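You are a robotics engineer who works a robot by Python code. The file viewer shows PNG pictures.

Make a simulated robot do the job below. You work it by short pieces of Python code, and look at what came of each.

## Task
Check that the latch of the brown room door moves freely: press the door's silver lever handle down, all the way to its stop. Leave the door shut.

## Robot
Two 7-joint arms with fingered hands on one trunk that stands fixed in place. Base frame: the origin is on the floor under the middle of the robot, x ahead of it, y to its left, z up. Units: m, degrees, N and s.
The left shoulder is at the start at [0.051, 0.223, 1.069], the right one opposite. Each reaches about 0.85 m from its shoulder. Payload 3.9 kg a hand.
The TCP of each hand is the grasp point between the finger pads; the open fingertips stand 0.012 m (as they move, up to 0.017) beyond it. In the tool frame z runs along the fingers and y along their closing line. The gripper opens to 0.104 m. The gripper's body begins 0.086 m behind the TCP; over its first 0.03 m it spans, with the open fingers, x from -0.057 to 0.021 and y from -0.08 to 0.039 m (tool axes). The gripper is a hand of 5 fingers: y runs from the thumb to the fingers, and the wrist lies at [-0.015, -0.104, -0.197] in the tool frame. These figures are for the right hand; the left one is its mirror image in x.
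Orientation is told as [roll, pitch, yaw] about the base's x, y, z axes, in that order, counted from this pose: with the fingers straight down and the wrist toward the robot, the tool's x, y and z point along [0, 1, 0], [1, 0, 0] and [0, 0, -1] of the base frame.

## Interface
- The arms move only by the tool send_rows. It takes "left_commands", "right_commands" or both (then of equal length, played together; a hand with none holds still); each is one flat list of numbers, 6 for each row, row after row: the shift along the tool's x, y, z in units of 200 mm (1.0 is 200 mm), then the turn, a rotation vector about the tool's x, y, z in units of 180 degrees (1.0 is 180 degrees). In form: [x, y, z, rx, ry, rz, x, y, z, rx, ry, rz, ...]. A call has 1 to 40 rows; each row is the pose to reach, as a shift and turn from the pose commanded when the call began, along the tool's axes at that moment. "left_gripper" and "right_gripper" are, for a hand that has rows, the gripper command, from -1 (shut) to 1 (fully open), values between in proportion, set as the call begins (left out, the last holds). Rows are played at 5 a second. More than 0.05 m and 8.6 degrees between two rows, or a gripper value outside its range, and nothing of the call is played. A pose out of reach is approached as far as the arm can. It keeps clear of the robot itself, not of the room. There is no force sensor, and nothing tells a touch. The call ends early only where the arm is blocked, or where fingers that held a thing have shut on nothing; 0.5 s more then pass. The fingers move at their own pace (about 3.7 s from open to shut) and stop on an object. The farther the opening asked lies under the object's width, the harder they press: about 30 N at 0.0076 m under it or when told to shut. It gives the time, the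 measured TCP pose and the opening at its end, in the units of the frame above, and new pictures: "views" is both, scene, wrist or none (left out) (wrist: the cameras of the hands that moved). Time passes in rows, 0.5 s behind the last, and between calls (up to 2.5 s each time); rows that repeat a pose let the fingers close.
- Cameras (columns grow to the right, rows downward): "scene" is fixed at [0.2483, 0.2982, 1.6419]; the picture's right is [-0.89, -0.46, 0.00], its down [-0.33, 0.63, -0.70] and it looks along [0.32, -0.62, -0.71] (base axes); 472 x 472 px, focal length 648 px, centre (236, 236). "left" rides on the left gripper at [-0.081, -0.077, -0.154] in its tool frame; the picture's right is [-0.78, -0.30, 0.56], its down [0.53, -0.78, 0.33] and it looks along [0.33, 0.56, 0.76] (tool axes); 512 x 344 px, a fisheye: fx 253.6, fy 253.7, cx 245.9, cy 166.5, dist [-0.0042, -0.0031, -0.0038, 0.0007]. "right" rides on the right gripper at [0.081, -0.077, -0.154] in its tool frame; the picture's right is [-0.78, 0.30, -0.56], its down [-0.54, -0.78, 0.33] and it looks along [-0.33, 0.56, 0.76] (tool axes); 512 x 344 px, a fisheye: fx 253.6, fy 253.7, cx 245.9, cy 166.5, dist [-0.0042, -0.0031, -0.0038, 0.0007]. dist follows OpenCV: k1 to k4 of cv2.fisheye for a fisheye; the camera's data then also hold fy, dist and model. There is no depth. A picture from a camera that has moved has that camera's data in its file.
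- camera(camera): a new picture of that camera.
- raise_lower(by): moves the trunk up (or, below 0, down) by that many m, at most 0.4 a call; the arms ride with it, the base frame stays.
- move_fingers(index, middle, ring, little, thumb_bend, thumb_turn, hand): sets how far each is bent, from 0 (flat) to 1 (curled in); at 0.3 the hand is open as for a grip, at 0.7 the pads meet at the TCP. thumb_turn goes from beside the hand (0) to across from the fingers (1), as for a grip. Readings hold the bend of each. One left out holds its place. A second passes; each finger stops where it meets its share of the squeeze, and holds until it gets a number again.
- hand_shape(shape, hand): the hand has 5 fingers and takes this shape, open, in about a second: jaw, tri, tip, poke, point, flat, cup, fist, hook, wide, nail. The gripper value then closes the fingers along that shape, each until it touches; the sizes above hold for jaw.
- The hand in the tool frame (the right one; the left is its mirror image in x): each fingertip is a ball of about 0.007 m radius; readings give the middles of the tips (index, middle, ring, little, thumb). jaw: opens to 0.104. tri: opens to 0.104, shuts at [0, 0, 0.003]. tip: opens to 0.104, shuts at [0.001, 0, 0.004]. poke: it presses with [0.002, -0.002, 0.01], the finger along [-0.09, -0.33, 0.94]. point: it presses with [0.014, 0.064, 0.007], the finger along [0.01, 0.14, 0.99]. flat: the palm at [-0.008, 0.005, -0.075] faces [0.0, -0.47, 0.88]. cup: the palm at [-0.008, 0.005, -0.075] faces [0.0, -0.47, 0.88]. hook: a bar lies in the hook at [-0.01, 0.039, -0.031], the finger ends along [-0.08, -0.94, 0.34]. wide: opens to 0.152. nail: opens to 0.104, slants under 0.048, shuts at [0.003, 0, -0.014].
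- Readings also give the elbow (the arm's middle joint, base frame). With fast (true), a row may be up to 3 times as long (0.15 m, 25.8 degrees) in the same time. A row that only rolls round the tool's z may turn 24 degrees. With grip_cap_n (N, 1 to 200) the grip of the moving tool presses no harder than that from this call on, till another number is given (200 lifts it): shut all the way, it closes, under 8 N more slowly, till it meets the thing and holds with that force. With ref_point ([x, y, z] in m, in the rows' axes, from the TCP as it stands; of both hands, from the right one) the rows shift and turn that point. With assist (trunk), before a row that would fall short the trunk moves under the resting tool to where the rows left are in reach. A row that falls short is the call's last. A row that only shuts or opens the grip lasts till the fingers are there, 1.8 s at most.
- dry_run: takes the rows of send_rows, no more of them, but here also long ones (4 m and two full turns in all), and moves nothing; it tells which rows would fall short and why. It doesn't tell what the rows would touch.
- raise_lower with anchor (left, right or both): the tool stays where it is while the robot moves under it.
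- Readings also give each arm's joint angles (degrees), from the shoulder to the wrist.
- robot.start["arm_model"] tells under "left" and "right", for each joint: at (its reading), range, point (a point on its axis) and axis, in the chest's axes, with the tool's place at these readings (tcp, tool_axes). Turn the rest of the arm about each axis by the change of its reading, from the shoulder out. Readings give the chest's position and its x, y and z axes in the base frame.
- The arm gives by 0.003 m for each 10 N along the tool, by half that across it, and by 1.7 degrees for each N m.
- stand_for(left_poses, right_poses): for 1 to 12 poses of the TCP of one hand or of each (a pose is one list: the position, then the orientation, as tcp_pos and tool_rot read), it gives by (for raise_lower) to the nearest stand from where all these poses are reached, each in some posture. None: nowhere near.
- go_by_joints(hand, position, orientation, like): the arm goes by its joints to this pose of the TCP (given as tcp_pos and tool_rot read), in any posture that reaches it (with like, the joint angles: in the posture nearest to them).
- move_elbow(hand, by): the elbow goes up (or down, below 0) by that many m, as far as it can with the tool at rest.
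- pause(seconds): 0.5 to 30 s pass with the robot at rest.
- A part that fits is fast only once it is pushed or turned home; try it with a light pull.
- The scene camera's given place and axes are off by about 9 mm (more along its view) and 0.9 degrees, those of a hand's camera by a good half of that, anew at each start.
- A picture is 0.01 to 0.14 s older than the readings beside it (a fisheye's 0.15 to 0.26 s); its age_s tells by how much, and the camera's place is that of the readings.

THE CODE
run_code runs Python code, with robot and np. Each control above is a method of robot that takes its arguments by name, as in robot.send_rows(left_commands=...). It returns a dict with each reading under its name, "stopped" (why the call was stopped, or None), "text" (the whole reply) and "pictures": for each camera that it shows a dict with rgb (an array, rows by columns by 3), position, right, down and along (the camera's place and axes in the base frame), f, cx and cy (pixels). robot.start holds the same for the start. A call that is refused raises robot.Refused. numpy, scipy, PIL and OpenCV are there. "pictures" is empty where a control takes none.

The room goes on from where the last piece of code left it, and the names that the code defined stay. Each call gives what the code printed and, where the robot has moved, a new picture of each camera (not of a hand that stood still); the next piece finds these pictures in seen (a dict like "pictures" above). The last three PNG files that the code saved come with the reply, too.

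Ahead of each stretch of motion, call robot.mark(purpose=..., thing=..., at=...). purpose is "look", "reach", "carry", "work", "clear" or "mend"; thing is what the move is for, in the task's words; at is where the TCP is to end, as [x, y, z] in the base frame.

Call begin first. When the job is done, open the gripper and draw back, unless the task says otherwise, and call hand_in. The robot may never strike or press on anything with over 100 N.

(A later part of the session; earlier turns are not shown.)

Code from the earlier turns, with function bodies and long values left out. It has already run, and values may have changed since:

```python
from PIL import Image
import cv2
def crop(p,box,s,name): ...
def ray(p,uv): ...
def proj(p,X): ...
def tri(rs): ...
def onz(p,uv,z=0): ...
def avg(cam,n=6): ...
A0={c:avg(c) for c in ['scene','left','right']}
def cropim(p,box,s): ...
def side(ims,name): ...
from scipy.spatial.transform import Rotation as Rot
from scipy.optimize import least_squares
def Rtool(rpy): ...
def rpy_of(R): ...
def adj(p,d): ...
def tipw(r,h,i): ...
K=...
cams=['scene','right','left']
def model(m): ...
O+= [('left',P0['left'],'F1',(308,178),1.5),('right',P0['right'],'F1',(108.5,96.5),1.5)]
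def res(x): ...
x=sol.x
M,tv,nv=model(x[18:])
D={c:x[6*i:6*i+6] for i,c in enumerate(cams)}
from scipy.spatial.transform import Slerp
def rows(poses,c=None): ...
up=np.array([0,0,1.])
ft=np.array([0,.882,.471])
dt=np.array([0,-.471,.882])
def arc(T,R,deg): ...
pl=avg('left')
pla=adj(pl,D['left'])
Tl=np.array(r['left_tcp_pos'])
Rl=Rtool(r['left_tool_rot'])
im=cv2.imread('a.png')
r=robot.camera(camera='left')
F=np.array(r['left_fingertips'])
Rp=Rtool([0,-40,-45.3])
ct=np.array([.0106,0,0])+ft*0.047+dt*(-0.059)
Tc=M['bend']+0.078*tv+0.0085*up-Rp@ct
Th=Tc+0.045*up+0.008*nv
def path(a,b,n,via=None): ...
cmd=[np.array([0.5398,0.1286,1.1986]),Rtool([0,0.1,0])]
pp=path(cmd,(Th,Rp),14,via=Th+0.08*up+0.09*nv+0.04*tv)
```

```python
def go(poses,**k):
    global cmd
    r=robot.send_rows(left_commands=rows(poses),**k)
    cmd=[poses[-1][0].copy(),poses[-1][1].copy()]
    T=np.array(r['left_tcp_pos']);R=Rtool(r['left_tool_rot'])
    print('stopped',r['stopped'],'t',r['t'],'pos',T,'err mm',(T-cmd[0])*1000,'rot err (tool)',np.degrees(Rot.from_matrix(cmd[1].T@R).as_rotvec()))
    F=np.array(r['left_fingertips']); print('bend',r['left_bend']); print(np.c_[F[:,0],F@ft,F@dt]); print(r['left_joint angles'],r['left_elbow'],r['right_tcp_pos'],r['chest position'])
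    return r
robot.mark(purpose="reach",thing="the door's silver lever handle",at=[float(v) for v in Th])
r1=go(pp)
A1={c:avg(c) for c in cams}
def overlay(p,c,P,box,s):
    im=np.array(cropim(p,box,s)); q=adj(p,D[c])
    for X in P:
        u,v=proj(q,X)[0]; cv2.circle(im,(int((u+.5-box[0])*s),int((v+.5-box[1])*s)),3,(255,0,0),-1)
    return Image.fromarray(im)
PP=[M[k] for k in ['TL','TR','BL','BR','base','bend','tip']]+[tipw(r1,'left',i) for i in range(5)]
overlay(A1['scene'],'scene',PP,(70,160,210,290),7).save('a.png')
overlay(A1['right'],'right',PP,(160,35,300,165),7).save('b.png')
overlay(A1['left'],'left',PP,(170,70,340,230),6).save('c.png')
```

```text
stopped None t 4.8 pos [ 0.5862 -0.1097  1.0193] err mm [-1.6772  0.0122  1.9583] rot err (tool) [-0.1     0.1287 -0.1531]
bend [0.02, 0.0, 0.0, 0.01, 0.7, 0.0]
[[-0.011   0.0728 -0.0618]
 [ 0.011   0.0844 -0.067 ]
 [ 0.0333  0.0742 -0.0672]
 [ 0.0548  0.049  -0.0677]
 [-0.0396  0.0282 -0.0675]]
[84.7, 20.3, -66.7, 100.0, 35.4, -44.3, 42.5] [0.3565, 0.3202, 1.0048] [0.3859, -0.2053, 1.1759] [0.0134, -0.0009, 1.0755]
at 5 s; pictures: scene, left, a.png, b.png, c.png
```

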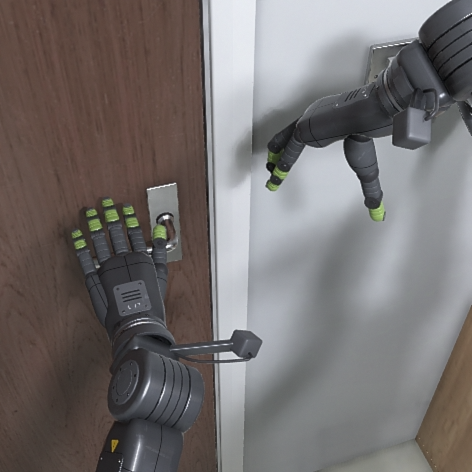

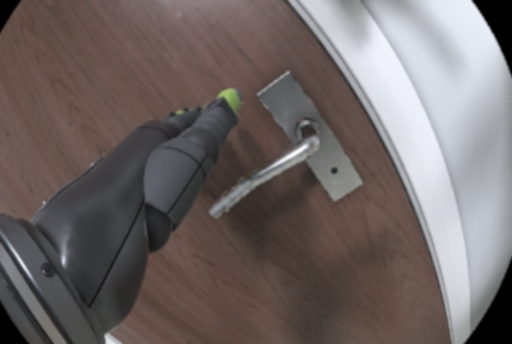

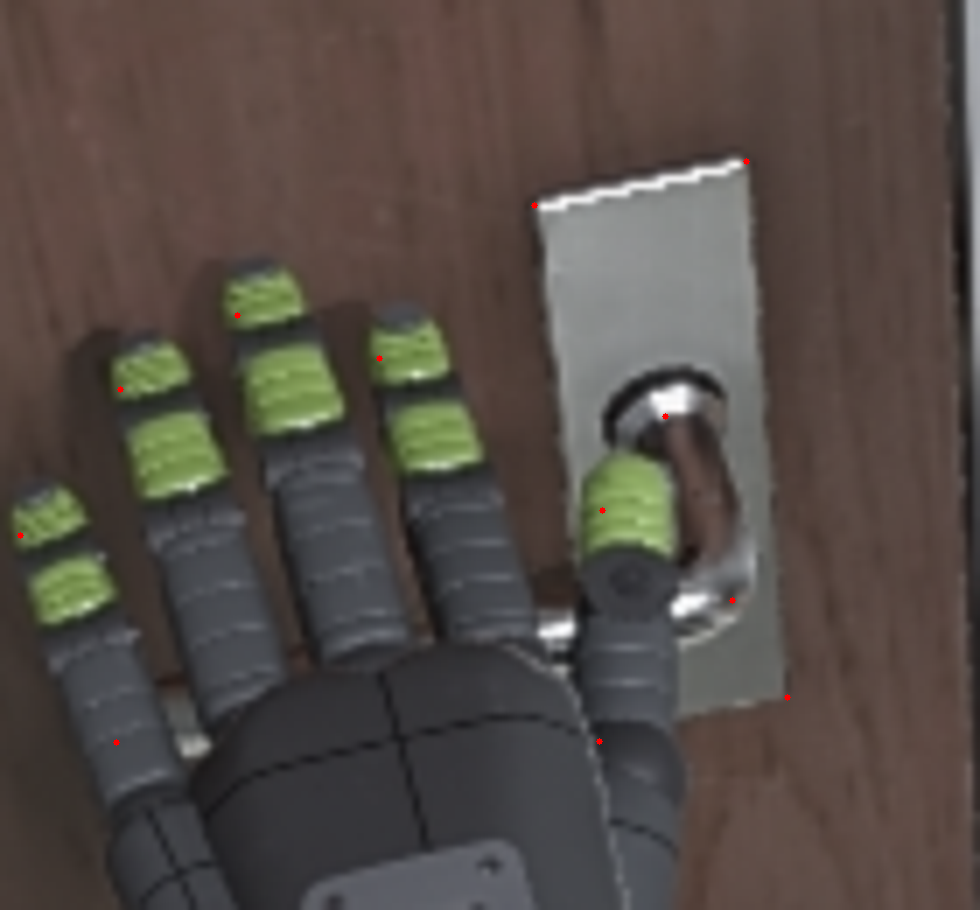

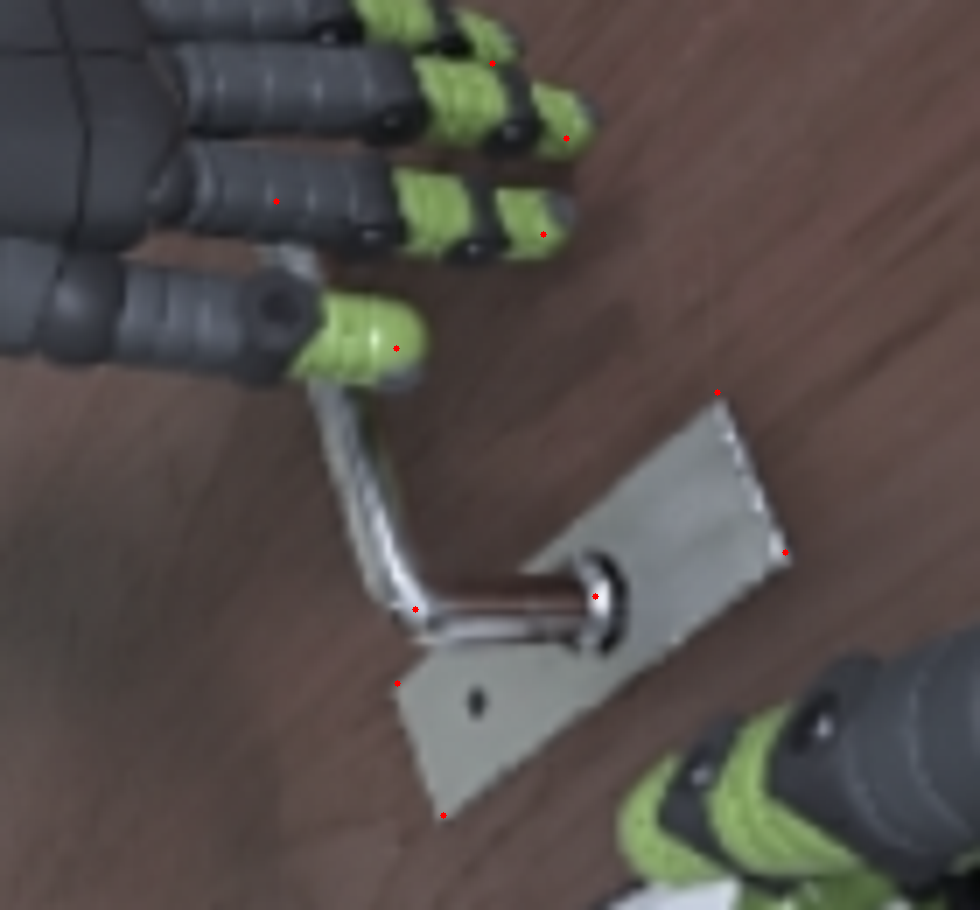

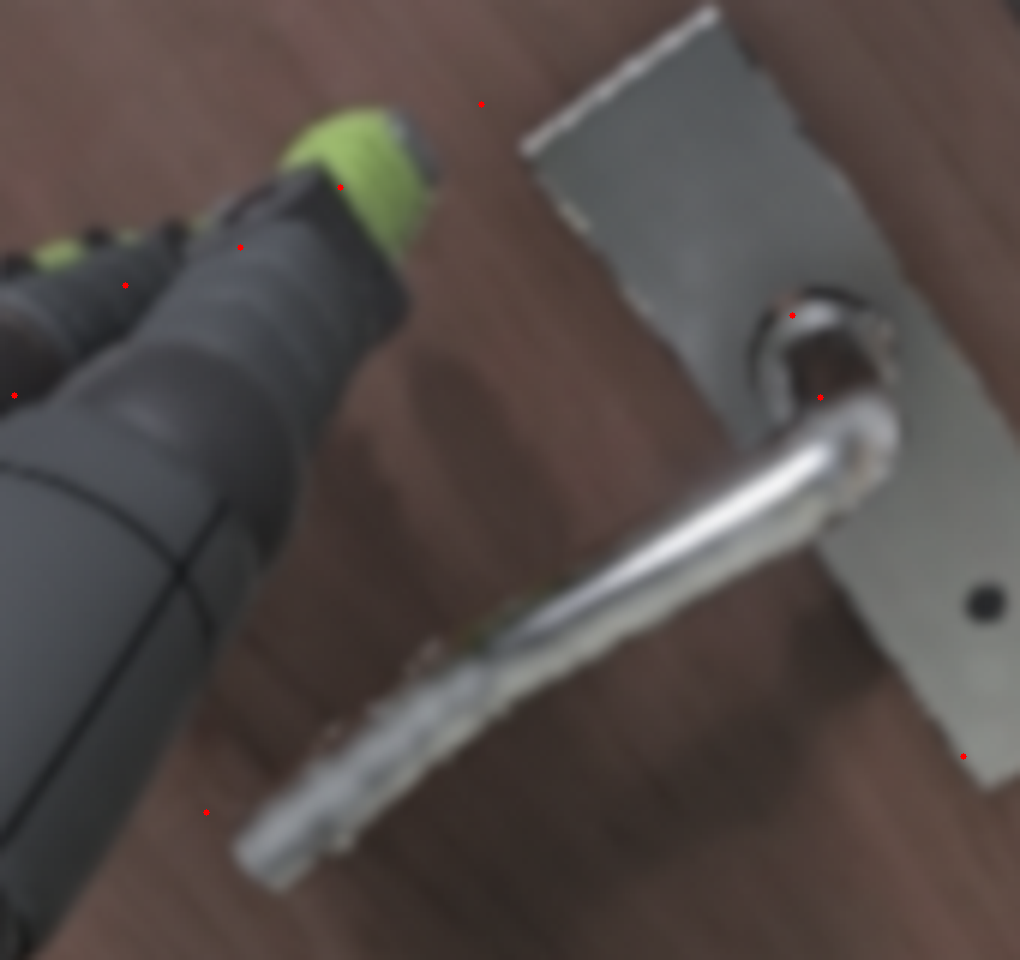

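```python
B1={c:avg(c) for c in cams}
for c in cams: print(c,B1[c]['age_s'],B1[c]['position'],A1[c]['position'],np.abs(B1[c]['rgb'].astype(float)-A1[c]['rgb']).mean())
crop(B1['left'],(195,60,375,230),6,'c.png')
crop(B1['right'],(160,25,300,165),7,'b.png')
```

```text
scene 0.108 [0.2483 0.2982 1.6419] [0.2483 0.2982 1.6419] 0.34795886000191517
right 0.217 [ 0.3094 -0.1257  1.3298] [ 0.3094 -0.1257  1.3298] 1.1289687045784884
left 0.22 [ 0.418  -0.0543  1.0871] [ 0.418  -0.0543  1.0871] 0.779304445251938
at 5 s; pictures: c.png, b.png
```

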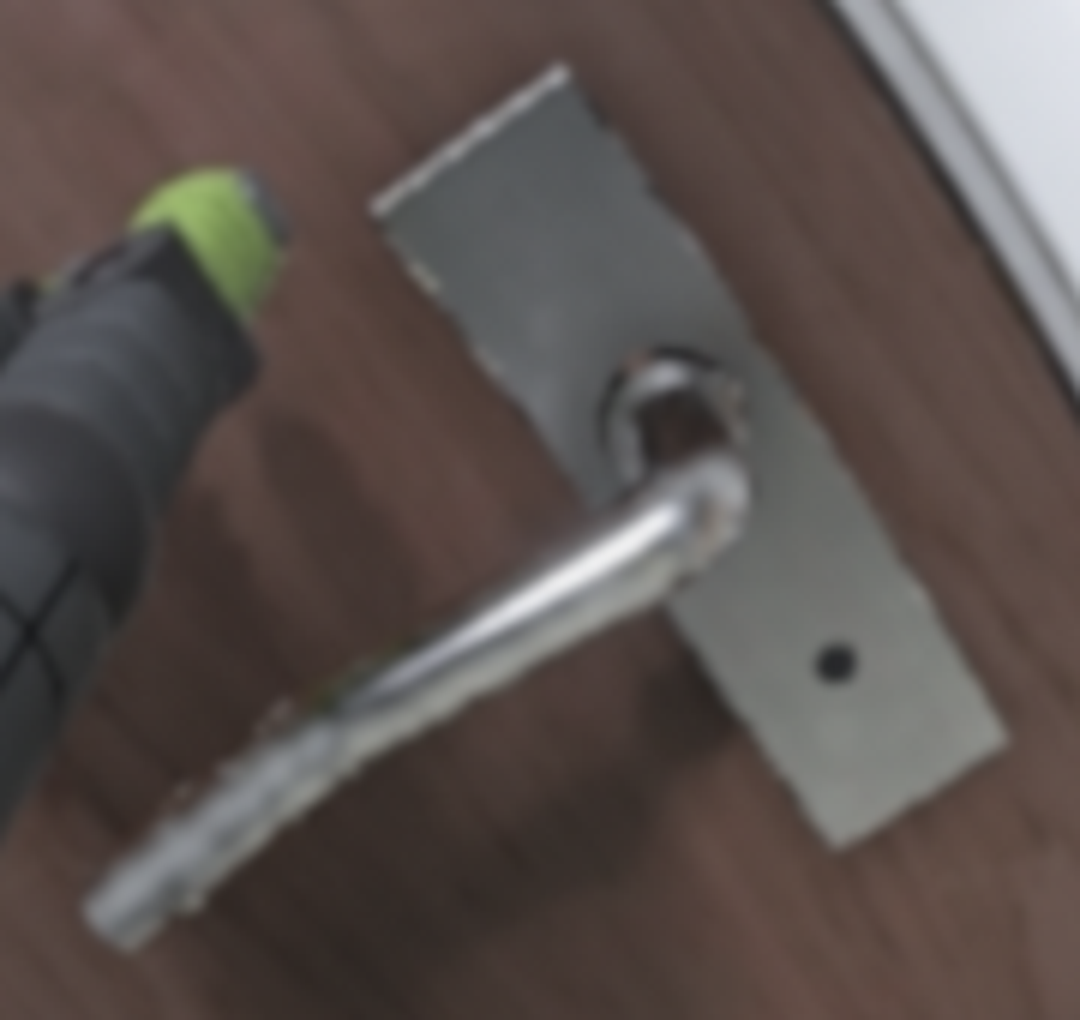

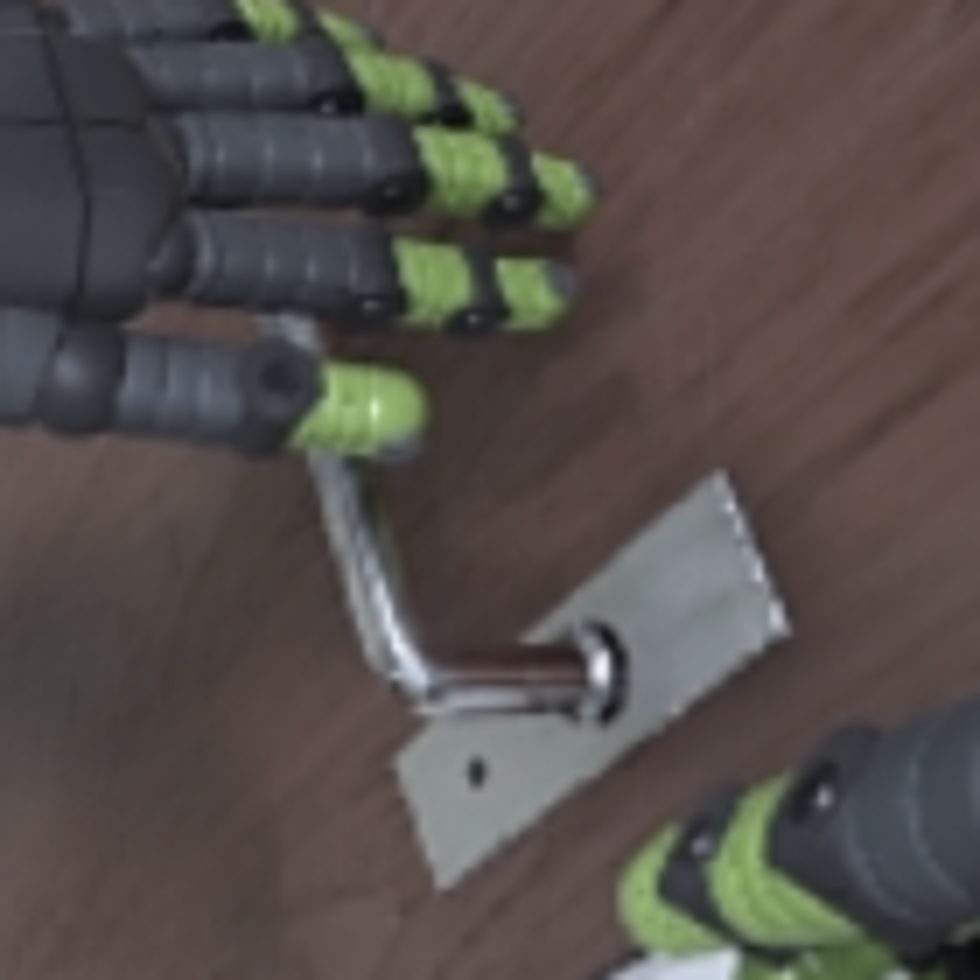

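```python
def px(o,s,uv): return (o[0]+uv[0]/s-.5,o[1]+uv[1]/s-.5)
O2=list(O);K2=list(K)
for n_,uv in {'TL':(369,208),'TR':(563,64),'BL':(838,853),'BR':(1012,742),'base':(673,418),'bend':(700,508),'tip':(106,926)}.items():
    O2.append(('left',B1['left'],n_,px((195,60),6,uv),1.0 if n_!='bend' else 2))
for n_,uv in {'TL':(720,470),'TR':(792,634),'BL':(394,762),'BR':(440,892),'base':(598,673),'bend':(408,683)}.items():
    O2.append(('right',B1['right'],n_,px((160,25),7,uv),0.7 if n_!='bend' else 1.5))
for i,uv in {0:(540,296),1:(563,192),4:(392,410)}.items(): K2.append(('right',B1['right'],tipw(r1,'left',i),px((160,25),7,uv),1.0))
for i,uv in {0:(405,345),1:(260,296),2:(148,368),3:(45,516),4:(626,492)}.items(): K2.append(('scene',B1['scene'],tipw(r1,'left',i),px((70,160),7,uv),1.2))
K2.append(('left',B1['left'],tipw(r1,'left',4),px((195,60),6,(208,240)),2))
def res2(x):
    M,t,n=model(x[18:30]); D={c:x[6*i:6*i+6] for i,c in enumerate(cams)}; r=[]
    def cam(c,p):
        q=adj(p,D[c])
        return q
    for c,p,nm,uv,s in O2:
        q=cam(c,p)
        if p is B1['left']: q=adj(q,x[30:36])
        r+=list((proj(q,M[nm])[0]-uv)/s)
    for c,p,X,uv,s in K2: r+=list((proj(cam(c,p),X)[0]-uv)/s)
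    for c in cams:
        k=1 if c=='scene' else .55
        r+=list(D[c][:3]/(k*np.array([.005,.005,.008])))+list(D[c][3:]/(k*np.radians(.55)))
    r.append(((M['F1']-x[18:21])@n-0.005)/0.01)
    r+=list(x[30:33]/.0015)+list(x[33:36]/np.radians(.3))
    return np.array(r)
sol=least_squares(res2,np.r_[x[:30],np.zeros(6)],x_scale=0.01); x2=sol.x
cov=np.linalg.inv(sol.jac.T@sol.jac)
print(sol.cost,len(sol.fun),x2[:18].reshape(3,6),x2[18:],np.sqrt(np.diag(cov))[18:],np.degrees(x2[21]))
M,tv,nv=model(x2[18:30]); print(M)
D={c:x2[6*i:6*i+6] for i,c in enumerate(cams)}
def dc(X): X=X-M['bend']; return np.array([X@tv,X@nv,X[2]])
for i in range(5): print(i,dc(tipw(r1,'left',i)))
pr=adj(B1['right'],D['right']); ps=adj(B1['scene'],D['scene'])
for nm,a,b in [('iPIP',(372,305),(500,510)),('iDIP',(475,318),(462,400)),('mPIP',(395,190),(363,468)),('mDIP',(512,202),(320,345)),('itip',(540,296),(405,345)),('mtip',(563,192),(260,296))]:
    X,e=tri([ray(pr,px((160,25),7,a)),ray(ps,px((70,160),7,b))]); print(nm,dc(X),e)
```

```text
37.365906651404735 129 [[ 0.0035  0.0037 -0.0078 -0.0055  0.0134 -0.0004]
 [ 0.0008 -0.0018  0.0165  0.0003  0.0017 -0.0052]
 [ 0.0011 -0.0025  0.0068  0.0004 -0.0026 -0.0013]] [ 0.614  -0.2288  1.0207  0.7847  0.0204  0.0601  0.0904  0.0536  0.1165
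  0.0009  1.1269  0.2919 -0.0004 -0.0003 -0.0008  0.0007  0.0002  0.004 ] [0.0013 0.001  0.0016 0.0078 0.0002 0.0009 0.0012 0.0012 0.001  0.0011
 0.0077 0.0071 0.0011 0.0012 0.0013 0.0043 0.0041 0.004 ] 44.96202491132763
{'TL': array([ 0.6285, -0.2144,  1.0808]), 'TR': array([ 0.5996, -0.2432,  1.0808]), 'BL': array([ 0.6285, -0.2144,  0.9303]), 'BR': array([ 0.5996, -0.2432,  0.9303]), 'base': array([ 0.6134, -0.2282,  1.0207]), 'bend': array([ 0.5762, -0.1909,  1.0207]), 'tip': array([ 0.6586, -0.1086,  1.0207]), 'F1': array([1.1269, 0.2919, 0.    ])}
0 [ 0.0534 -0.008   0.0742]
1 [ 0.0754 -0.0182  0.0817]
2 [ 0.0977 -0.0083  0.0797]
3 [0.1193 0.0165 0.0751]
4 [0.0249 0.0368 0.0705]
iPIP [0.0458 0.0373 0.0749] [0.0005, 0.0005]
iDIP [0.0462 0.0105 0.074 ] [0.0013, 0.0013]
mPIP [0.0668 0.0311 0.0855] [0.0006, 0.0006]
mDIP [0.068  0.001  0.0858] [0.0006, 0.0006]
itip [ 0.0528 -0.0075  0.0741] [0.0003, 0.0003]
mtip [ 0.0755 -0.0171  0.0833] [0.0006, 0.0006]
at 5 s; pictures: none, as the robot has not moved
```

```python
Rc=Rot.from_rotvec(nv*np.radians(8)).as_matrix()@Rtool([0,-40,-45.0])
F1=np.array(r1['left_fingertips'])
Tc=M['bend']+0.080*tv-0.036*nv+0.0205*up-Rc@F1[1]
for i in range(5): print(i,dc(Tc+Rc@F1[i]))
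pp=path(cmd,(Tc,Rc),6,via=Tc+0.035*up)
robot.mark(purpose="reach",thing="the door's silver lever handle",at=[float(v) for v in Tc])
r2=go(pp)
robot.mark(purpose="work",thing="the door's silver lever handle",at=[float(v) for v in arc(Tc,Rc,30)[0]])
r3=go([arc(Tc,Rc,a) for a in (2,5,9,13,17,21,25,28,30)])
def lev(a,rr): return M['bend']+rr*(np.cos(np.radians(a))*tv-np.sin(np.radians(a))*up)
def show(r,angs=(0,10,20,30,40,50)):
    A={c:avg(c) for c in cams}
    PP=[M[k] for k in ['TL','TR','BL','BR','base','bend']]+[lev(a,rr) for a in angs for rr in (.04,.08,.1165)]
    overlay(A['scene'],'scene',PP,(80,170,220,310),7).save('a.png')
    overlay(A['right'],'right',PP,(160,45,290,165),8).save('b.png')
    overlay(A['left'],'left',PP,(150,0,350,190),5).save('c.png')
    for i in range(5):
        q=dc(tipw(r,'left',i)); rr=np.hypot(q[0],q[2]); print(i,q,'lever angle by finger',round(np.degrees(np.arctan2(-q[2],q[0])+np.arcsin(min(1,.0155/rr))),1))
    return A
A3=show(r3)
```

```text
0 [ 0.0572 -0.0258  0.0161]
1 [ 0.08   -0.036   0.0205]
2 [ 0.1018 -0.026   0.0154]
3 [ 0.1224 -0.0012  0.0079]
4 [0.0283 0.019  0.0166]
stopped None t 6.5 pos [ 0.594  -0.1257  0.9623] err mm [0.2802 1.4016 1.7568] rot err (tool) [0.0908 0.1026 0.3442]
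bend [0.01, 0.0, 0.0, 0.01, 0.7, 0.0]
[[-0.0108  0.0722 -0.0622]
 [ 0.011   0.0844 -0.067 ]
 [ 0.0333  0.0742 -0.0672]
 [ 0.0548  0.049  -0.0677]
 [-0.0396  0.0282 -0.0675]]
[76.4, 17.8, -65.9, 95.5, 31.8, -38.3, 45.0] [0.3511, 0.3056, 0.9584] [0.3858, -0.2053, 1.176] [0.0133, -0.0009, 1.0755]
stopped None t 8.8 pos [ 0.5682 -0.1519  0.9402] err mm [1.213  1.899  0.3535] rot err (tool) [-0.6982  0.1049 -0.1393]
bend [0.0, 0.0, 0.01, 0.0, 0.7, 0.0]
[[-0.0112  0.0735 -0.0681]
 [ 0.011   0.0844 -0.067 ]
 [ 0.0333  0.0742 -0.0672]
 [ 0.0552  0.0492 -0.066 ]
 [-0.0396  0.0282 -0.0675]]
[64.7, 14.8, -58.5, 94.8, 35.2, -33.0, 59.5] [0.3237, 0.2898, 0.9015] [0.3858, -0.2049, 1.1759] [0.0139, -0.0006, 1.0752]
0 [ 0.0641 -0.0237 -0.0087] lever angle by finger 21.6
1 [ 0.0824 -0.0345 -0.0214] lever angle by finger 25.0
2 [ 0.0987 -0.0244 -0.0367] lever angle by finger 28.9
3 [ 0.1118 -0.0002 -0.0553] lever angle by finger 33.5
4 [0.0352 0.0203 0.0006] lever angle by finger 25.1
at 9 s; pictures: scene, left, a.png, b.png, c.png
```

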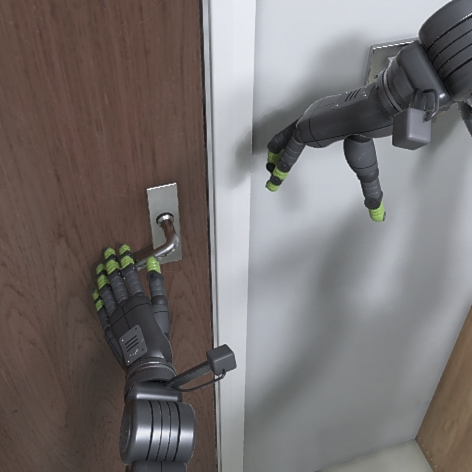

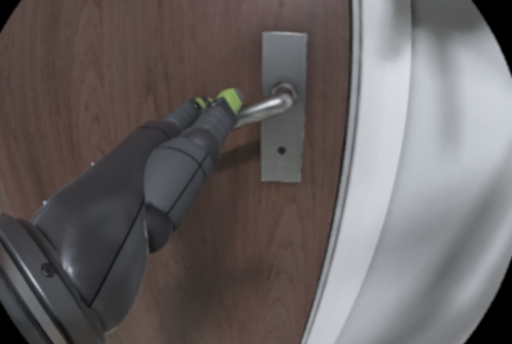

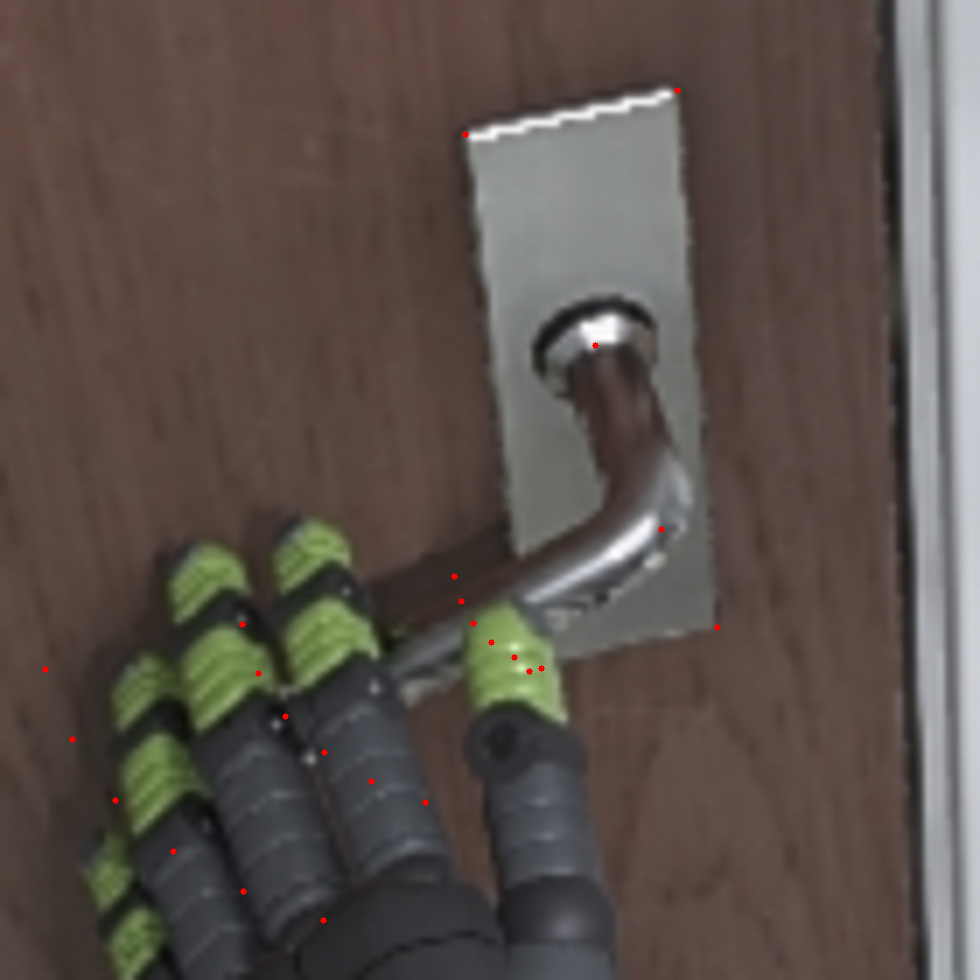

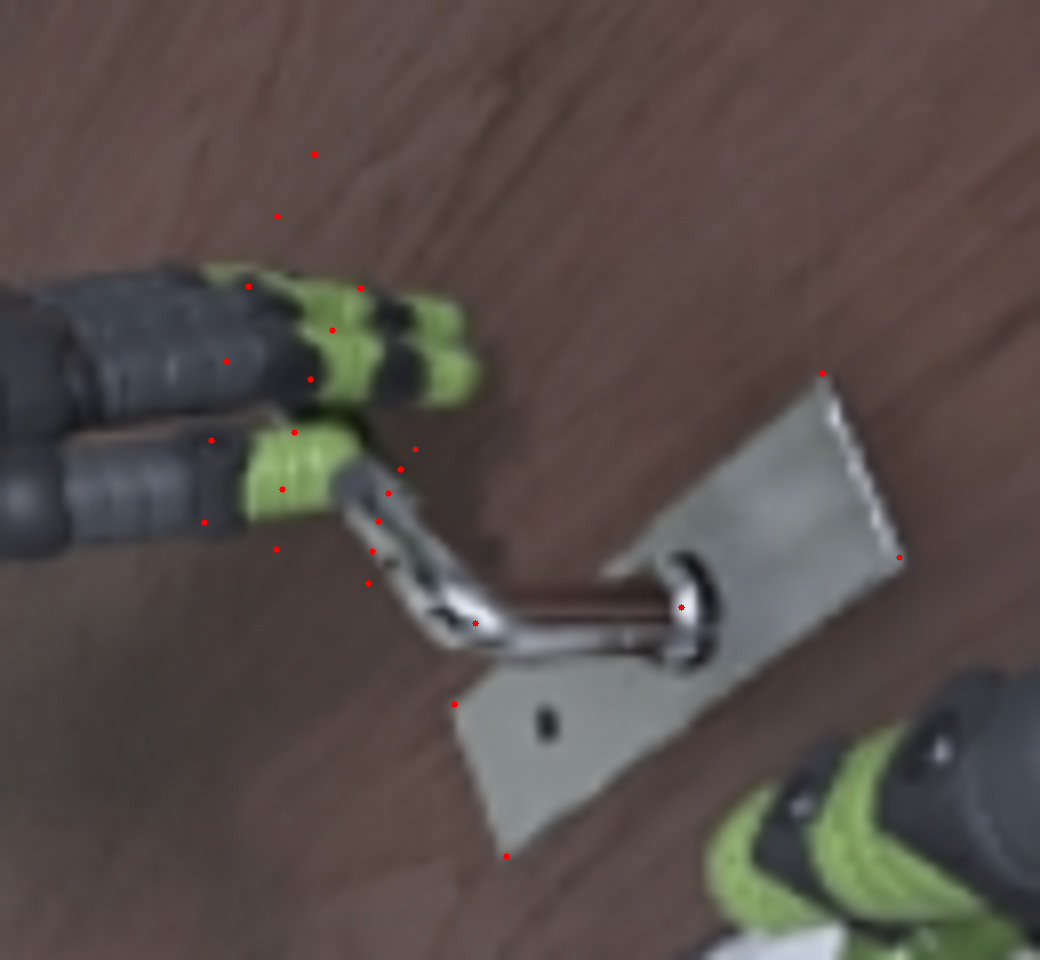

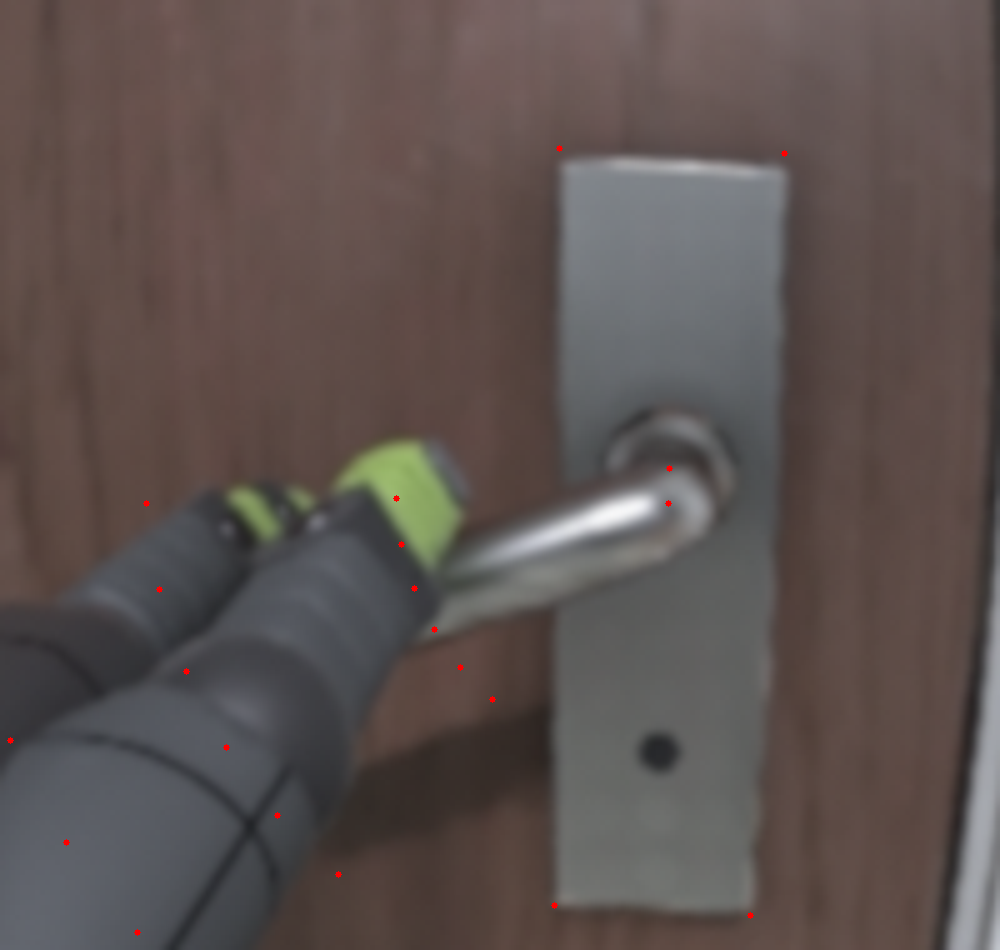

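```python
def rect(p,c,name=None,noff=0.0,gain=1.4,extra=None):
    # picture warped onto the lever's plane, seen from the room
    q=adj(p,D[c])
    if extra is not None: q=adj(q,extra)
    s=4000; a=np.arange(0.14,-0.03,-1/s); b=np.arange(0.04,-0.12,-1/s)
    AA,BB=np.meshgrid(a,b); X=M['bend']+noff*nv+AA[...,None]*tv+BB[...,None]*up
    uv=proj(q,X.reshape(-1,3)).reshape(*AA.shape,2).astype(np.float32)
    im=np.clip(cv2.remap(p['rgb'],uv[...,0],uv[...,1],cv2.INTER_CUBIC)*gain,0,255).astype(np.uint8)
    for ang in range(0,61,10):
        for rr in np.arange(0,.121,.01):
            cv2.circle(im,(int((0.14-rr*np.cos(np.radians(ang)))*s),int((0.04+rr*np.sin(np.radians(ang)))*s)),1,(255,0,0),-1)
    return Image.fromarray(im)
A3={c:avg(c) for c in cams}
side([rect(B1['left'],'left'),rect(A3['left'],'left')],'a.png')
side([rect(A0['right'],'right'),rect(A3['right'],'right')],'b.png')
side([rect(A0['scene'],'scene'),rect(A3['scene'],'scene')],'c.png')
```

```text
at 9 s; pictures: a.png, b.png, c.png
```

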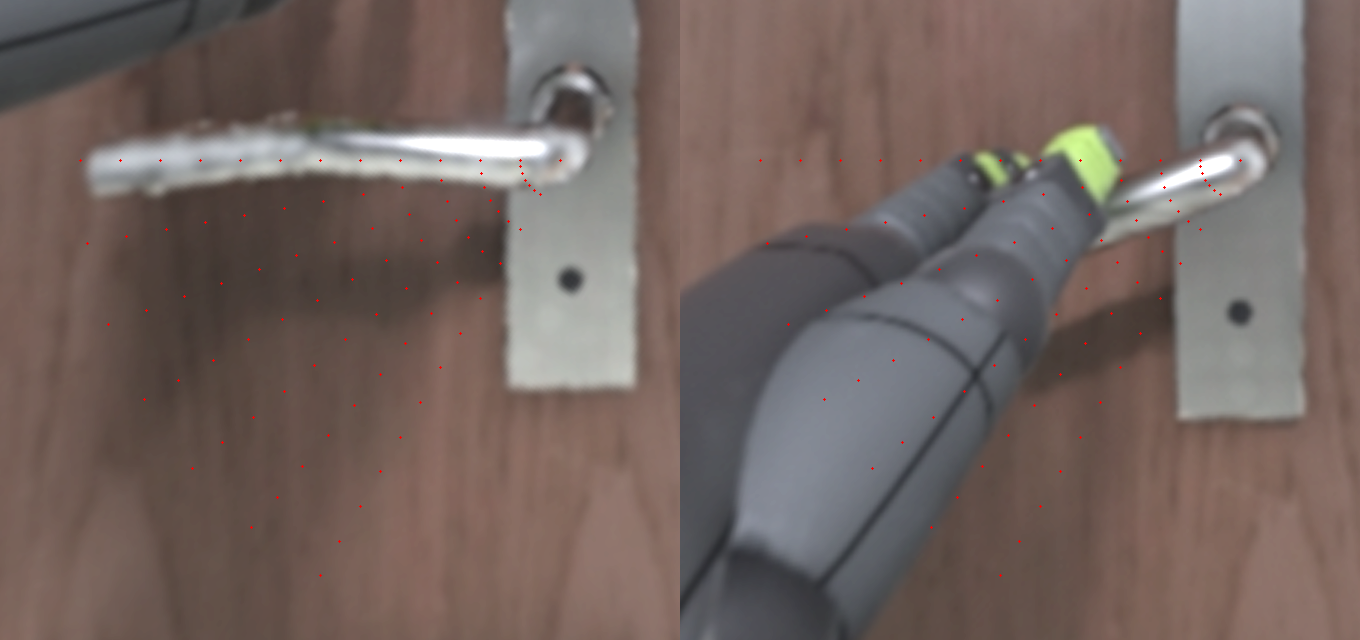

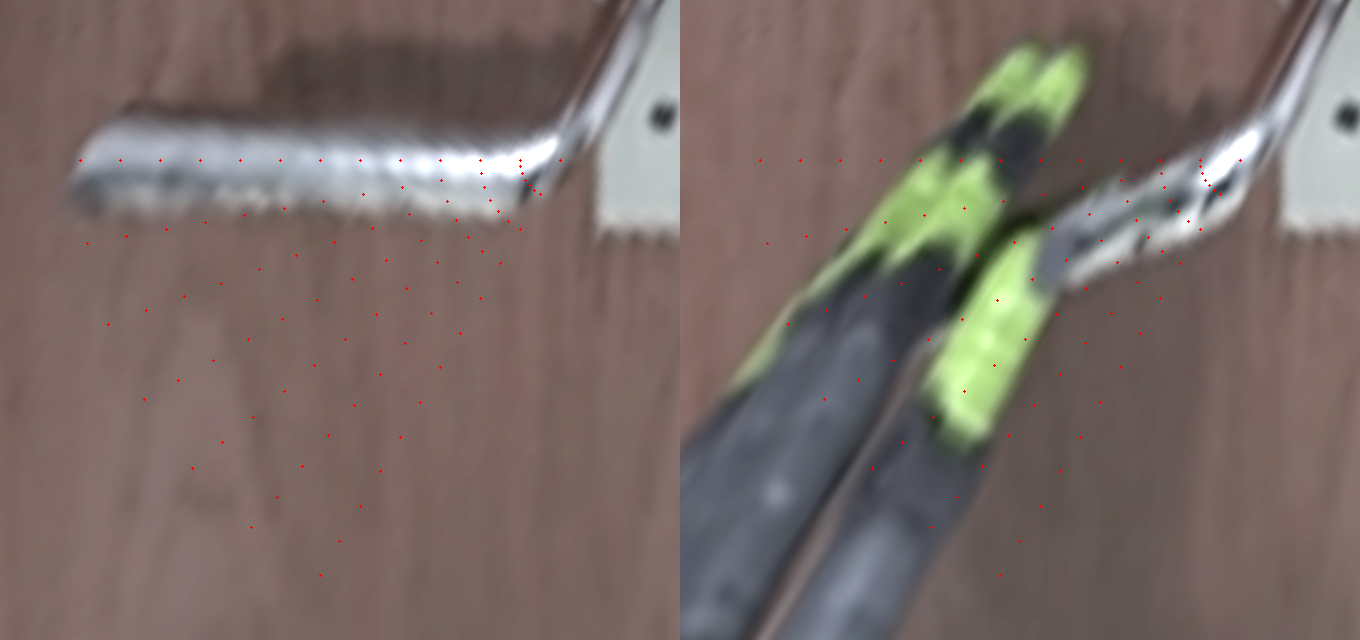

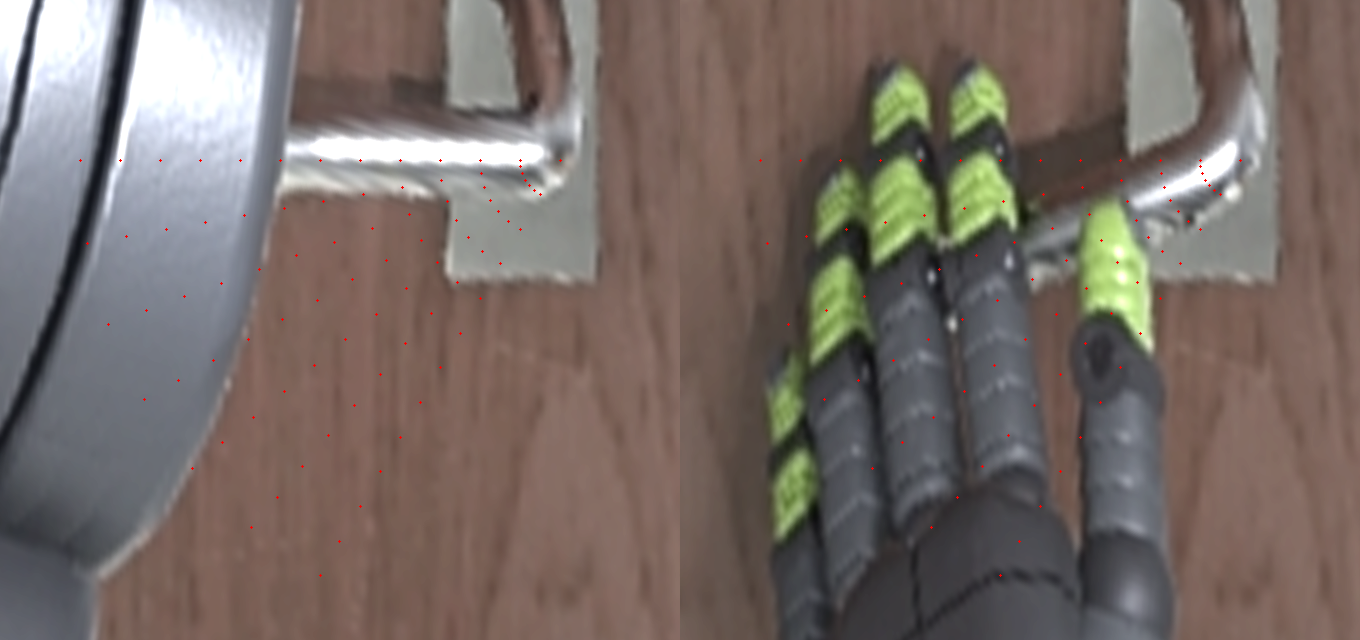

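```python
robot.mark(purpose="work",thing="the door's silver lever handle",at=[float(v) for v in arc(Tc,Rc,38)[0]])
r4=go([arc(Tc,Rc,a) for a in (33,36,38)])
def give(r):
    T=np.array(r['left_tcp_pos']);R=Rtool(r['left_tool_rot']); c=np.array([.022,0,0])+ft*.047+dt*-.064
    e=(T+R@c)-(cmd[0]+cmd[1]@c); q=dc(T+R@c); a=np.arctan2(-q[2],q[0])
    print('contact angle',np.degrees(a),'give mm tangential',1000*(e@tv*np.sin(a)+e[2]*np.cos(a)),'normal',1000*e@nv)
give(r4)
A4={c:avg(c) for c in cams}
side([rect(A3['left'],'left'),rect(A4['left'],'left')],'a.png')
side([rect(A3['right'],'right'),rect(A4['right'],'right')],'b.png')
side([rect(A3['scene'],'scene'),rect(A4['scene'],'scene')],'c.png')
```

```text
stopped None t 9.9 pos [ 0.56   -0.1597  0.9405] err mm [1.1105 2.1857 2.6126] rot err (tool) [-0.496  -0.1386 -0.2367]
bend [0.0, 0.0, 0.0, 0.0, 0.7, 0.0]
[[-0.0112  0.0733 -0.0671]
 [ 0.011   0.0844 -0.067 ]
 [ 0.034   0.0754 -0.0706]
 [ 0.0551  0.0505 -0.075 ]
 [-0.0396  0.0282 -0.0675]]
[61.7, 13.5, -56.3, 94.8, 36.7, -32.1, 62.7] [0.3155, 0.2841, 0.8864] [0.3859, -0.205, 1.1759] [0.014, -0.0008, 1.0753]
contact angle 30.40251618926286 give mm tangential 3.5052380805253294 normal 1.4246389991306074
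at 10 s; pictures: scene, left, a.png, b.png, c.png
```

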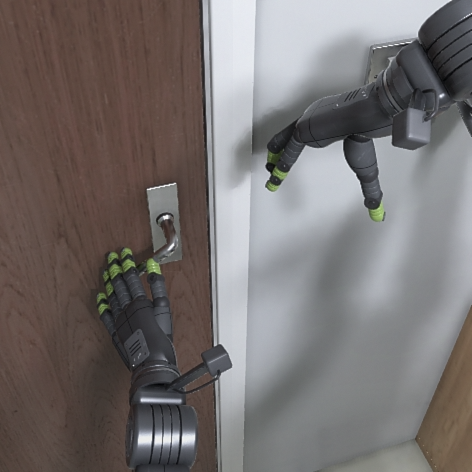

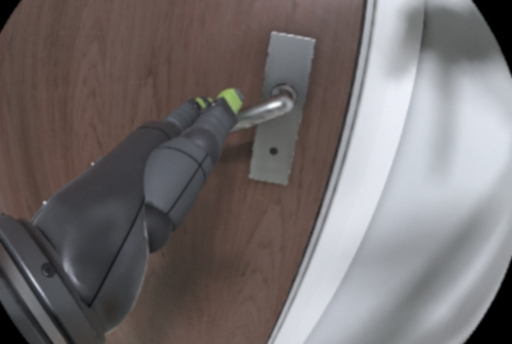

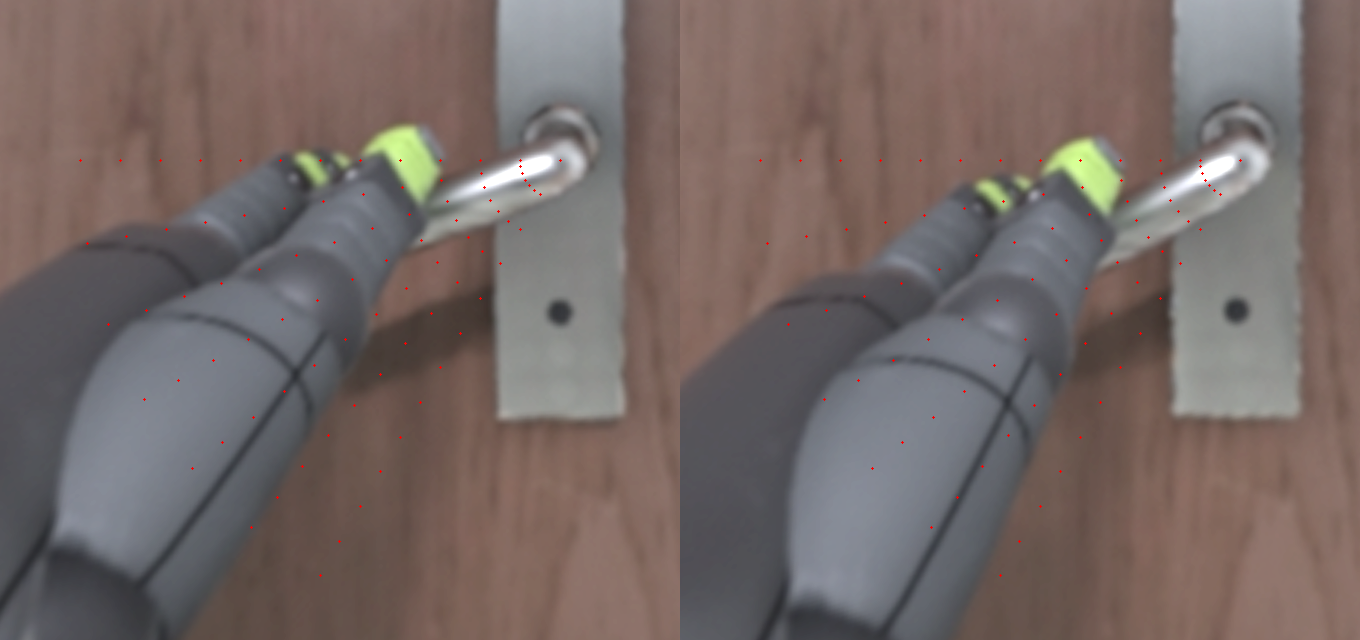

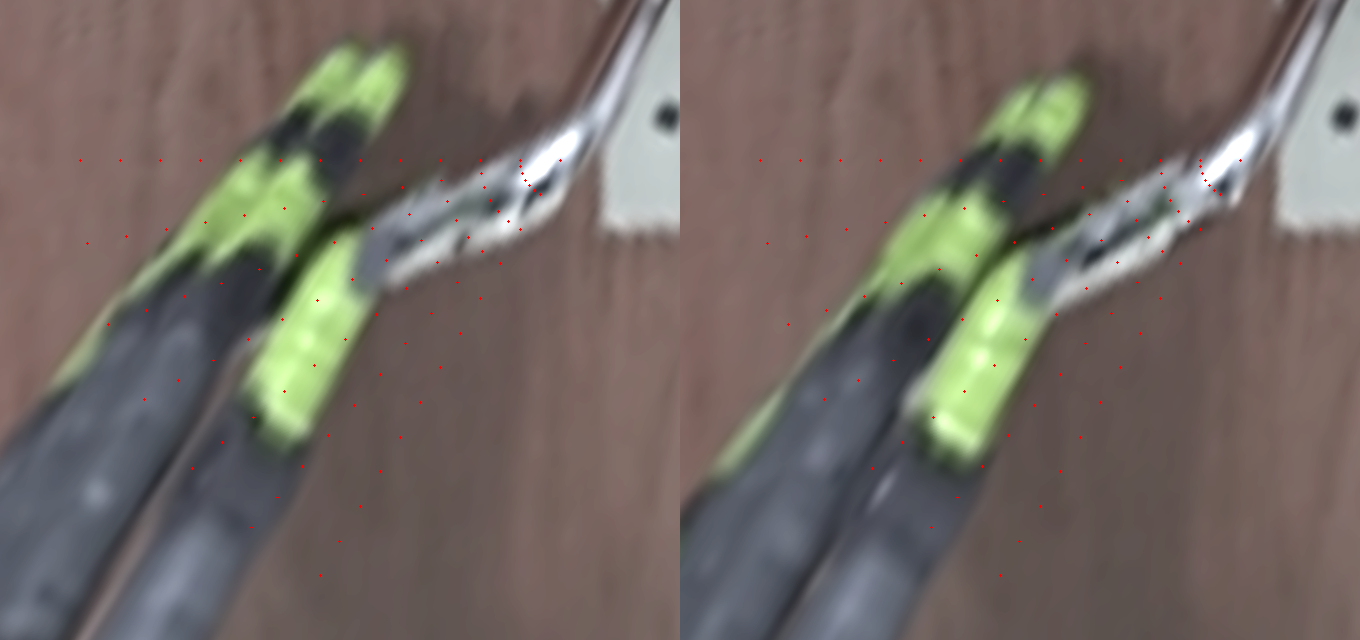

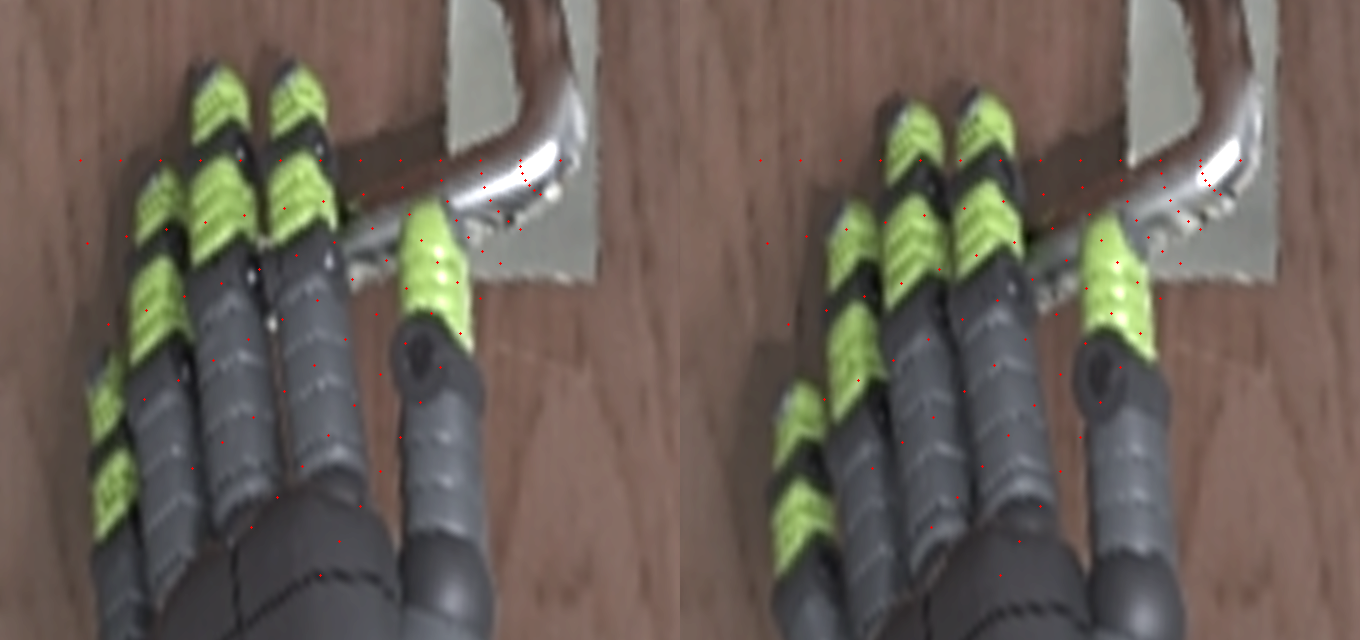

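```python
robot.mark(purpose="work",thing="the door's silver lever handle",at=[float(v) for v in arc(Tc,Rc,46)[0]])
r5=go([arc(Tc,Rc,a) for a in (41,44,46)])
give(r5)
A5={c:avg(c) for c in cams}
def cmp(A,B):
    side([rect(A['left'],'left'),rect(B['left'],'left')],'a.png')
    side([rect(A['right'],'right'),rect(B['right'],'right')],'b.png')
    side([rect(A['scene'],'scene'),rect(B['scene'],'scene')],'c.png')
cmp(A4,A5)
```

```text
stopped None t 11.4 pos [ 0.5504 -0.1669  0.9393] err mm [-0.278   3.1864  1.7599] rot err (tool) [-0.3791 -0.0466 -0.1798]
bend [0.0, 0.0, 0.0, 0.0, 0.7, 0.0]
[[-0.0113  0.0729 -0.0678]
 [ 0.0109  0.085  -0.0676]
 [ 0.0307  0.0749 -0.071 ]
 [ 0.0552  0.0492 -0.069 ]
 [-0.0396  0.0282 -0.0675]]
[58.5, 11.8, -54.2, 94.7, 37.4, -31.2, 66.0] [0.3066, 0.2739, 0.8718] [0.3859, -0.2048, 1.176] [0.0139, -0.0006, 1.0752]
contact angle 38.8875290138083 give mm tangential 2.7457576662828656 normal 2.971831479519595
at 11 s; pictures: scene, left, a.png, b.png, c.png
```

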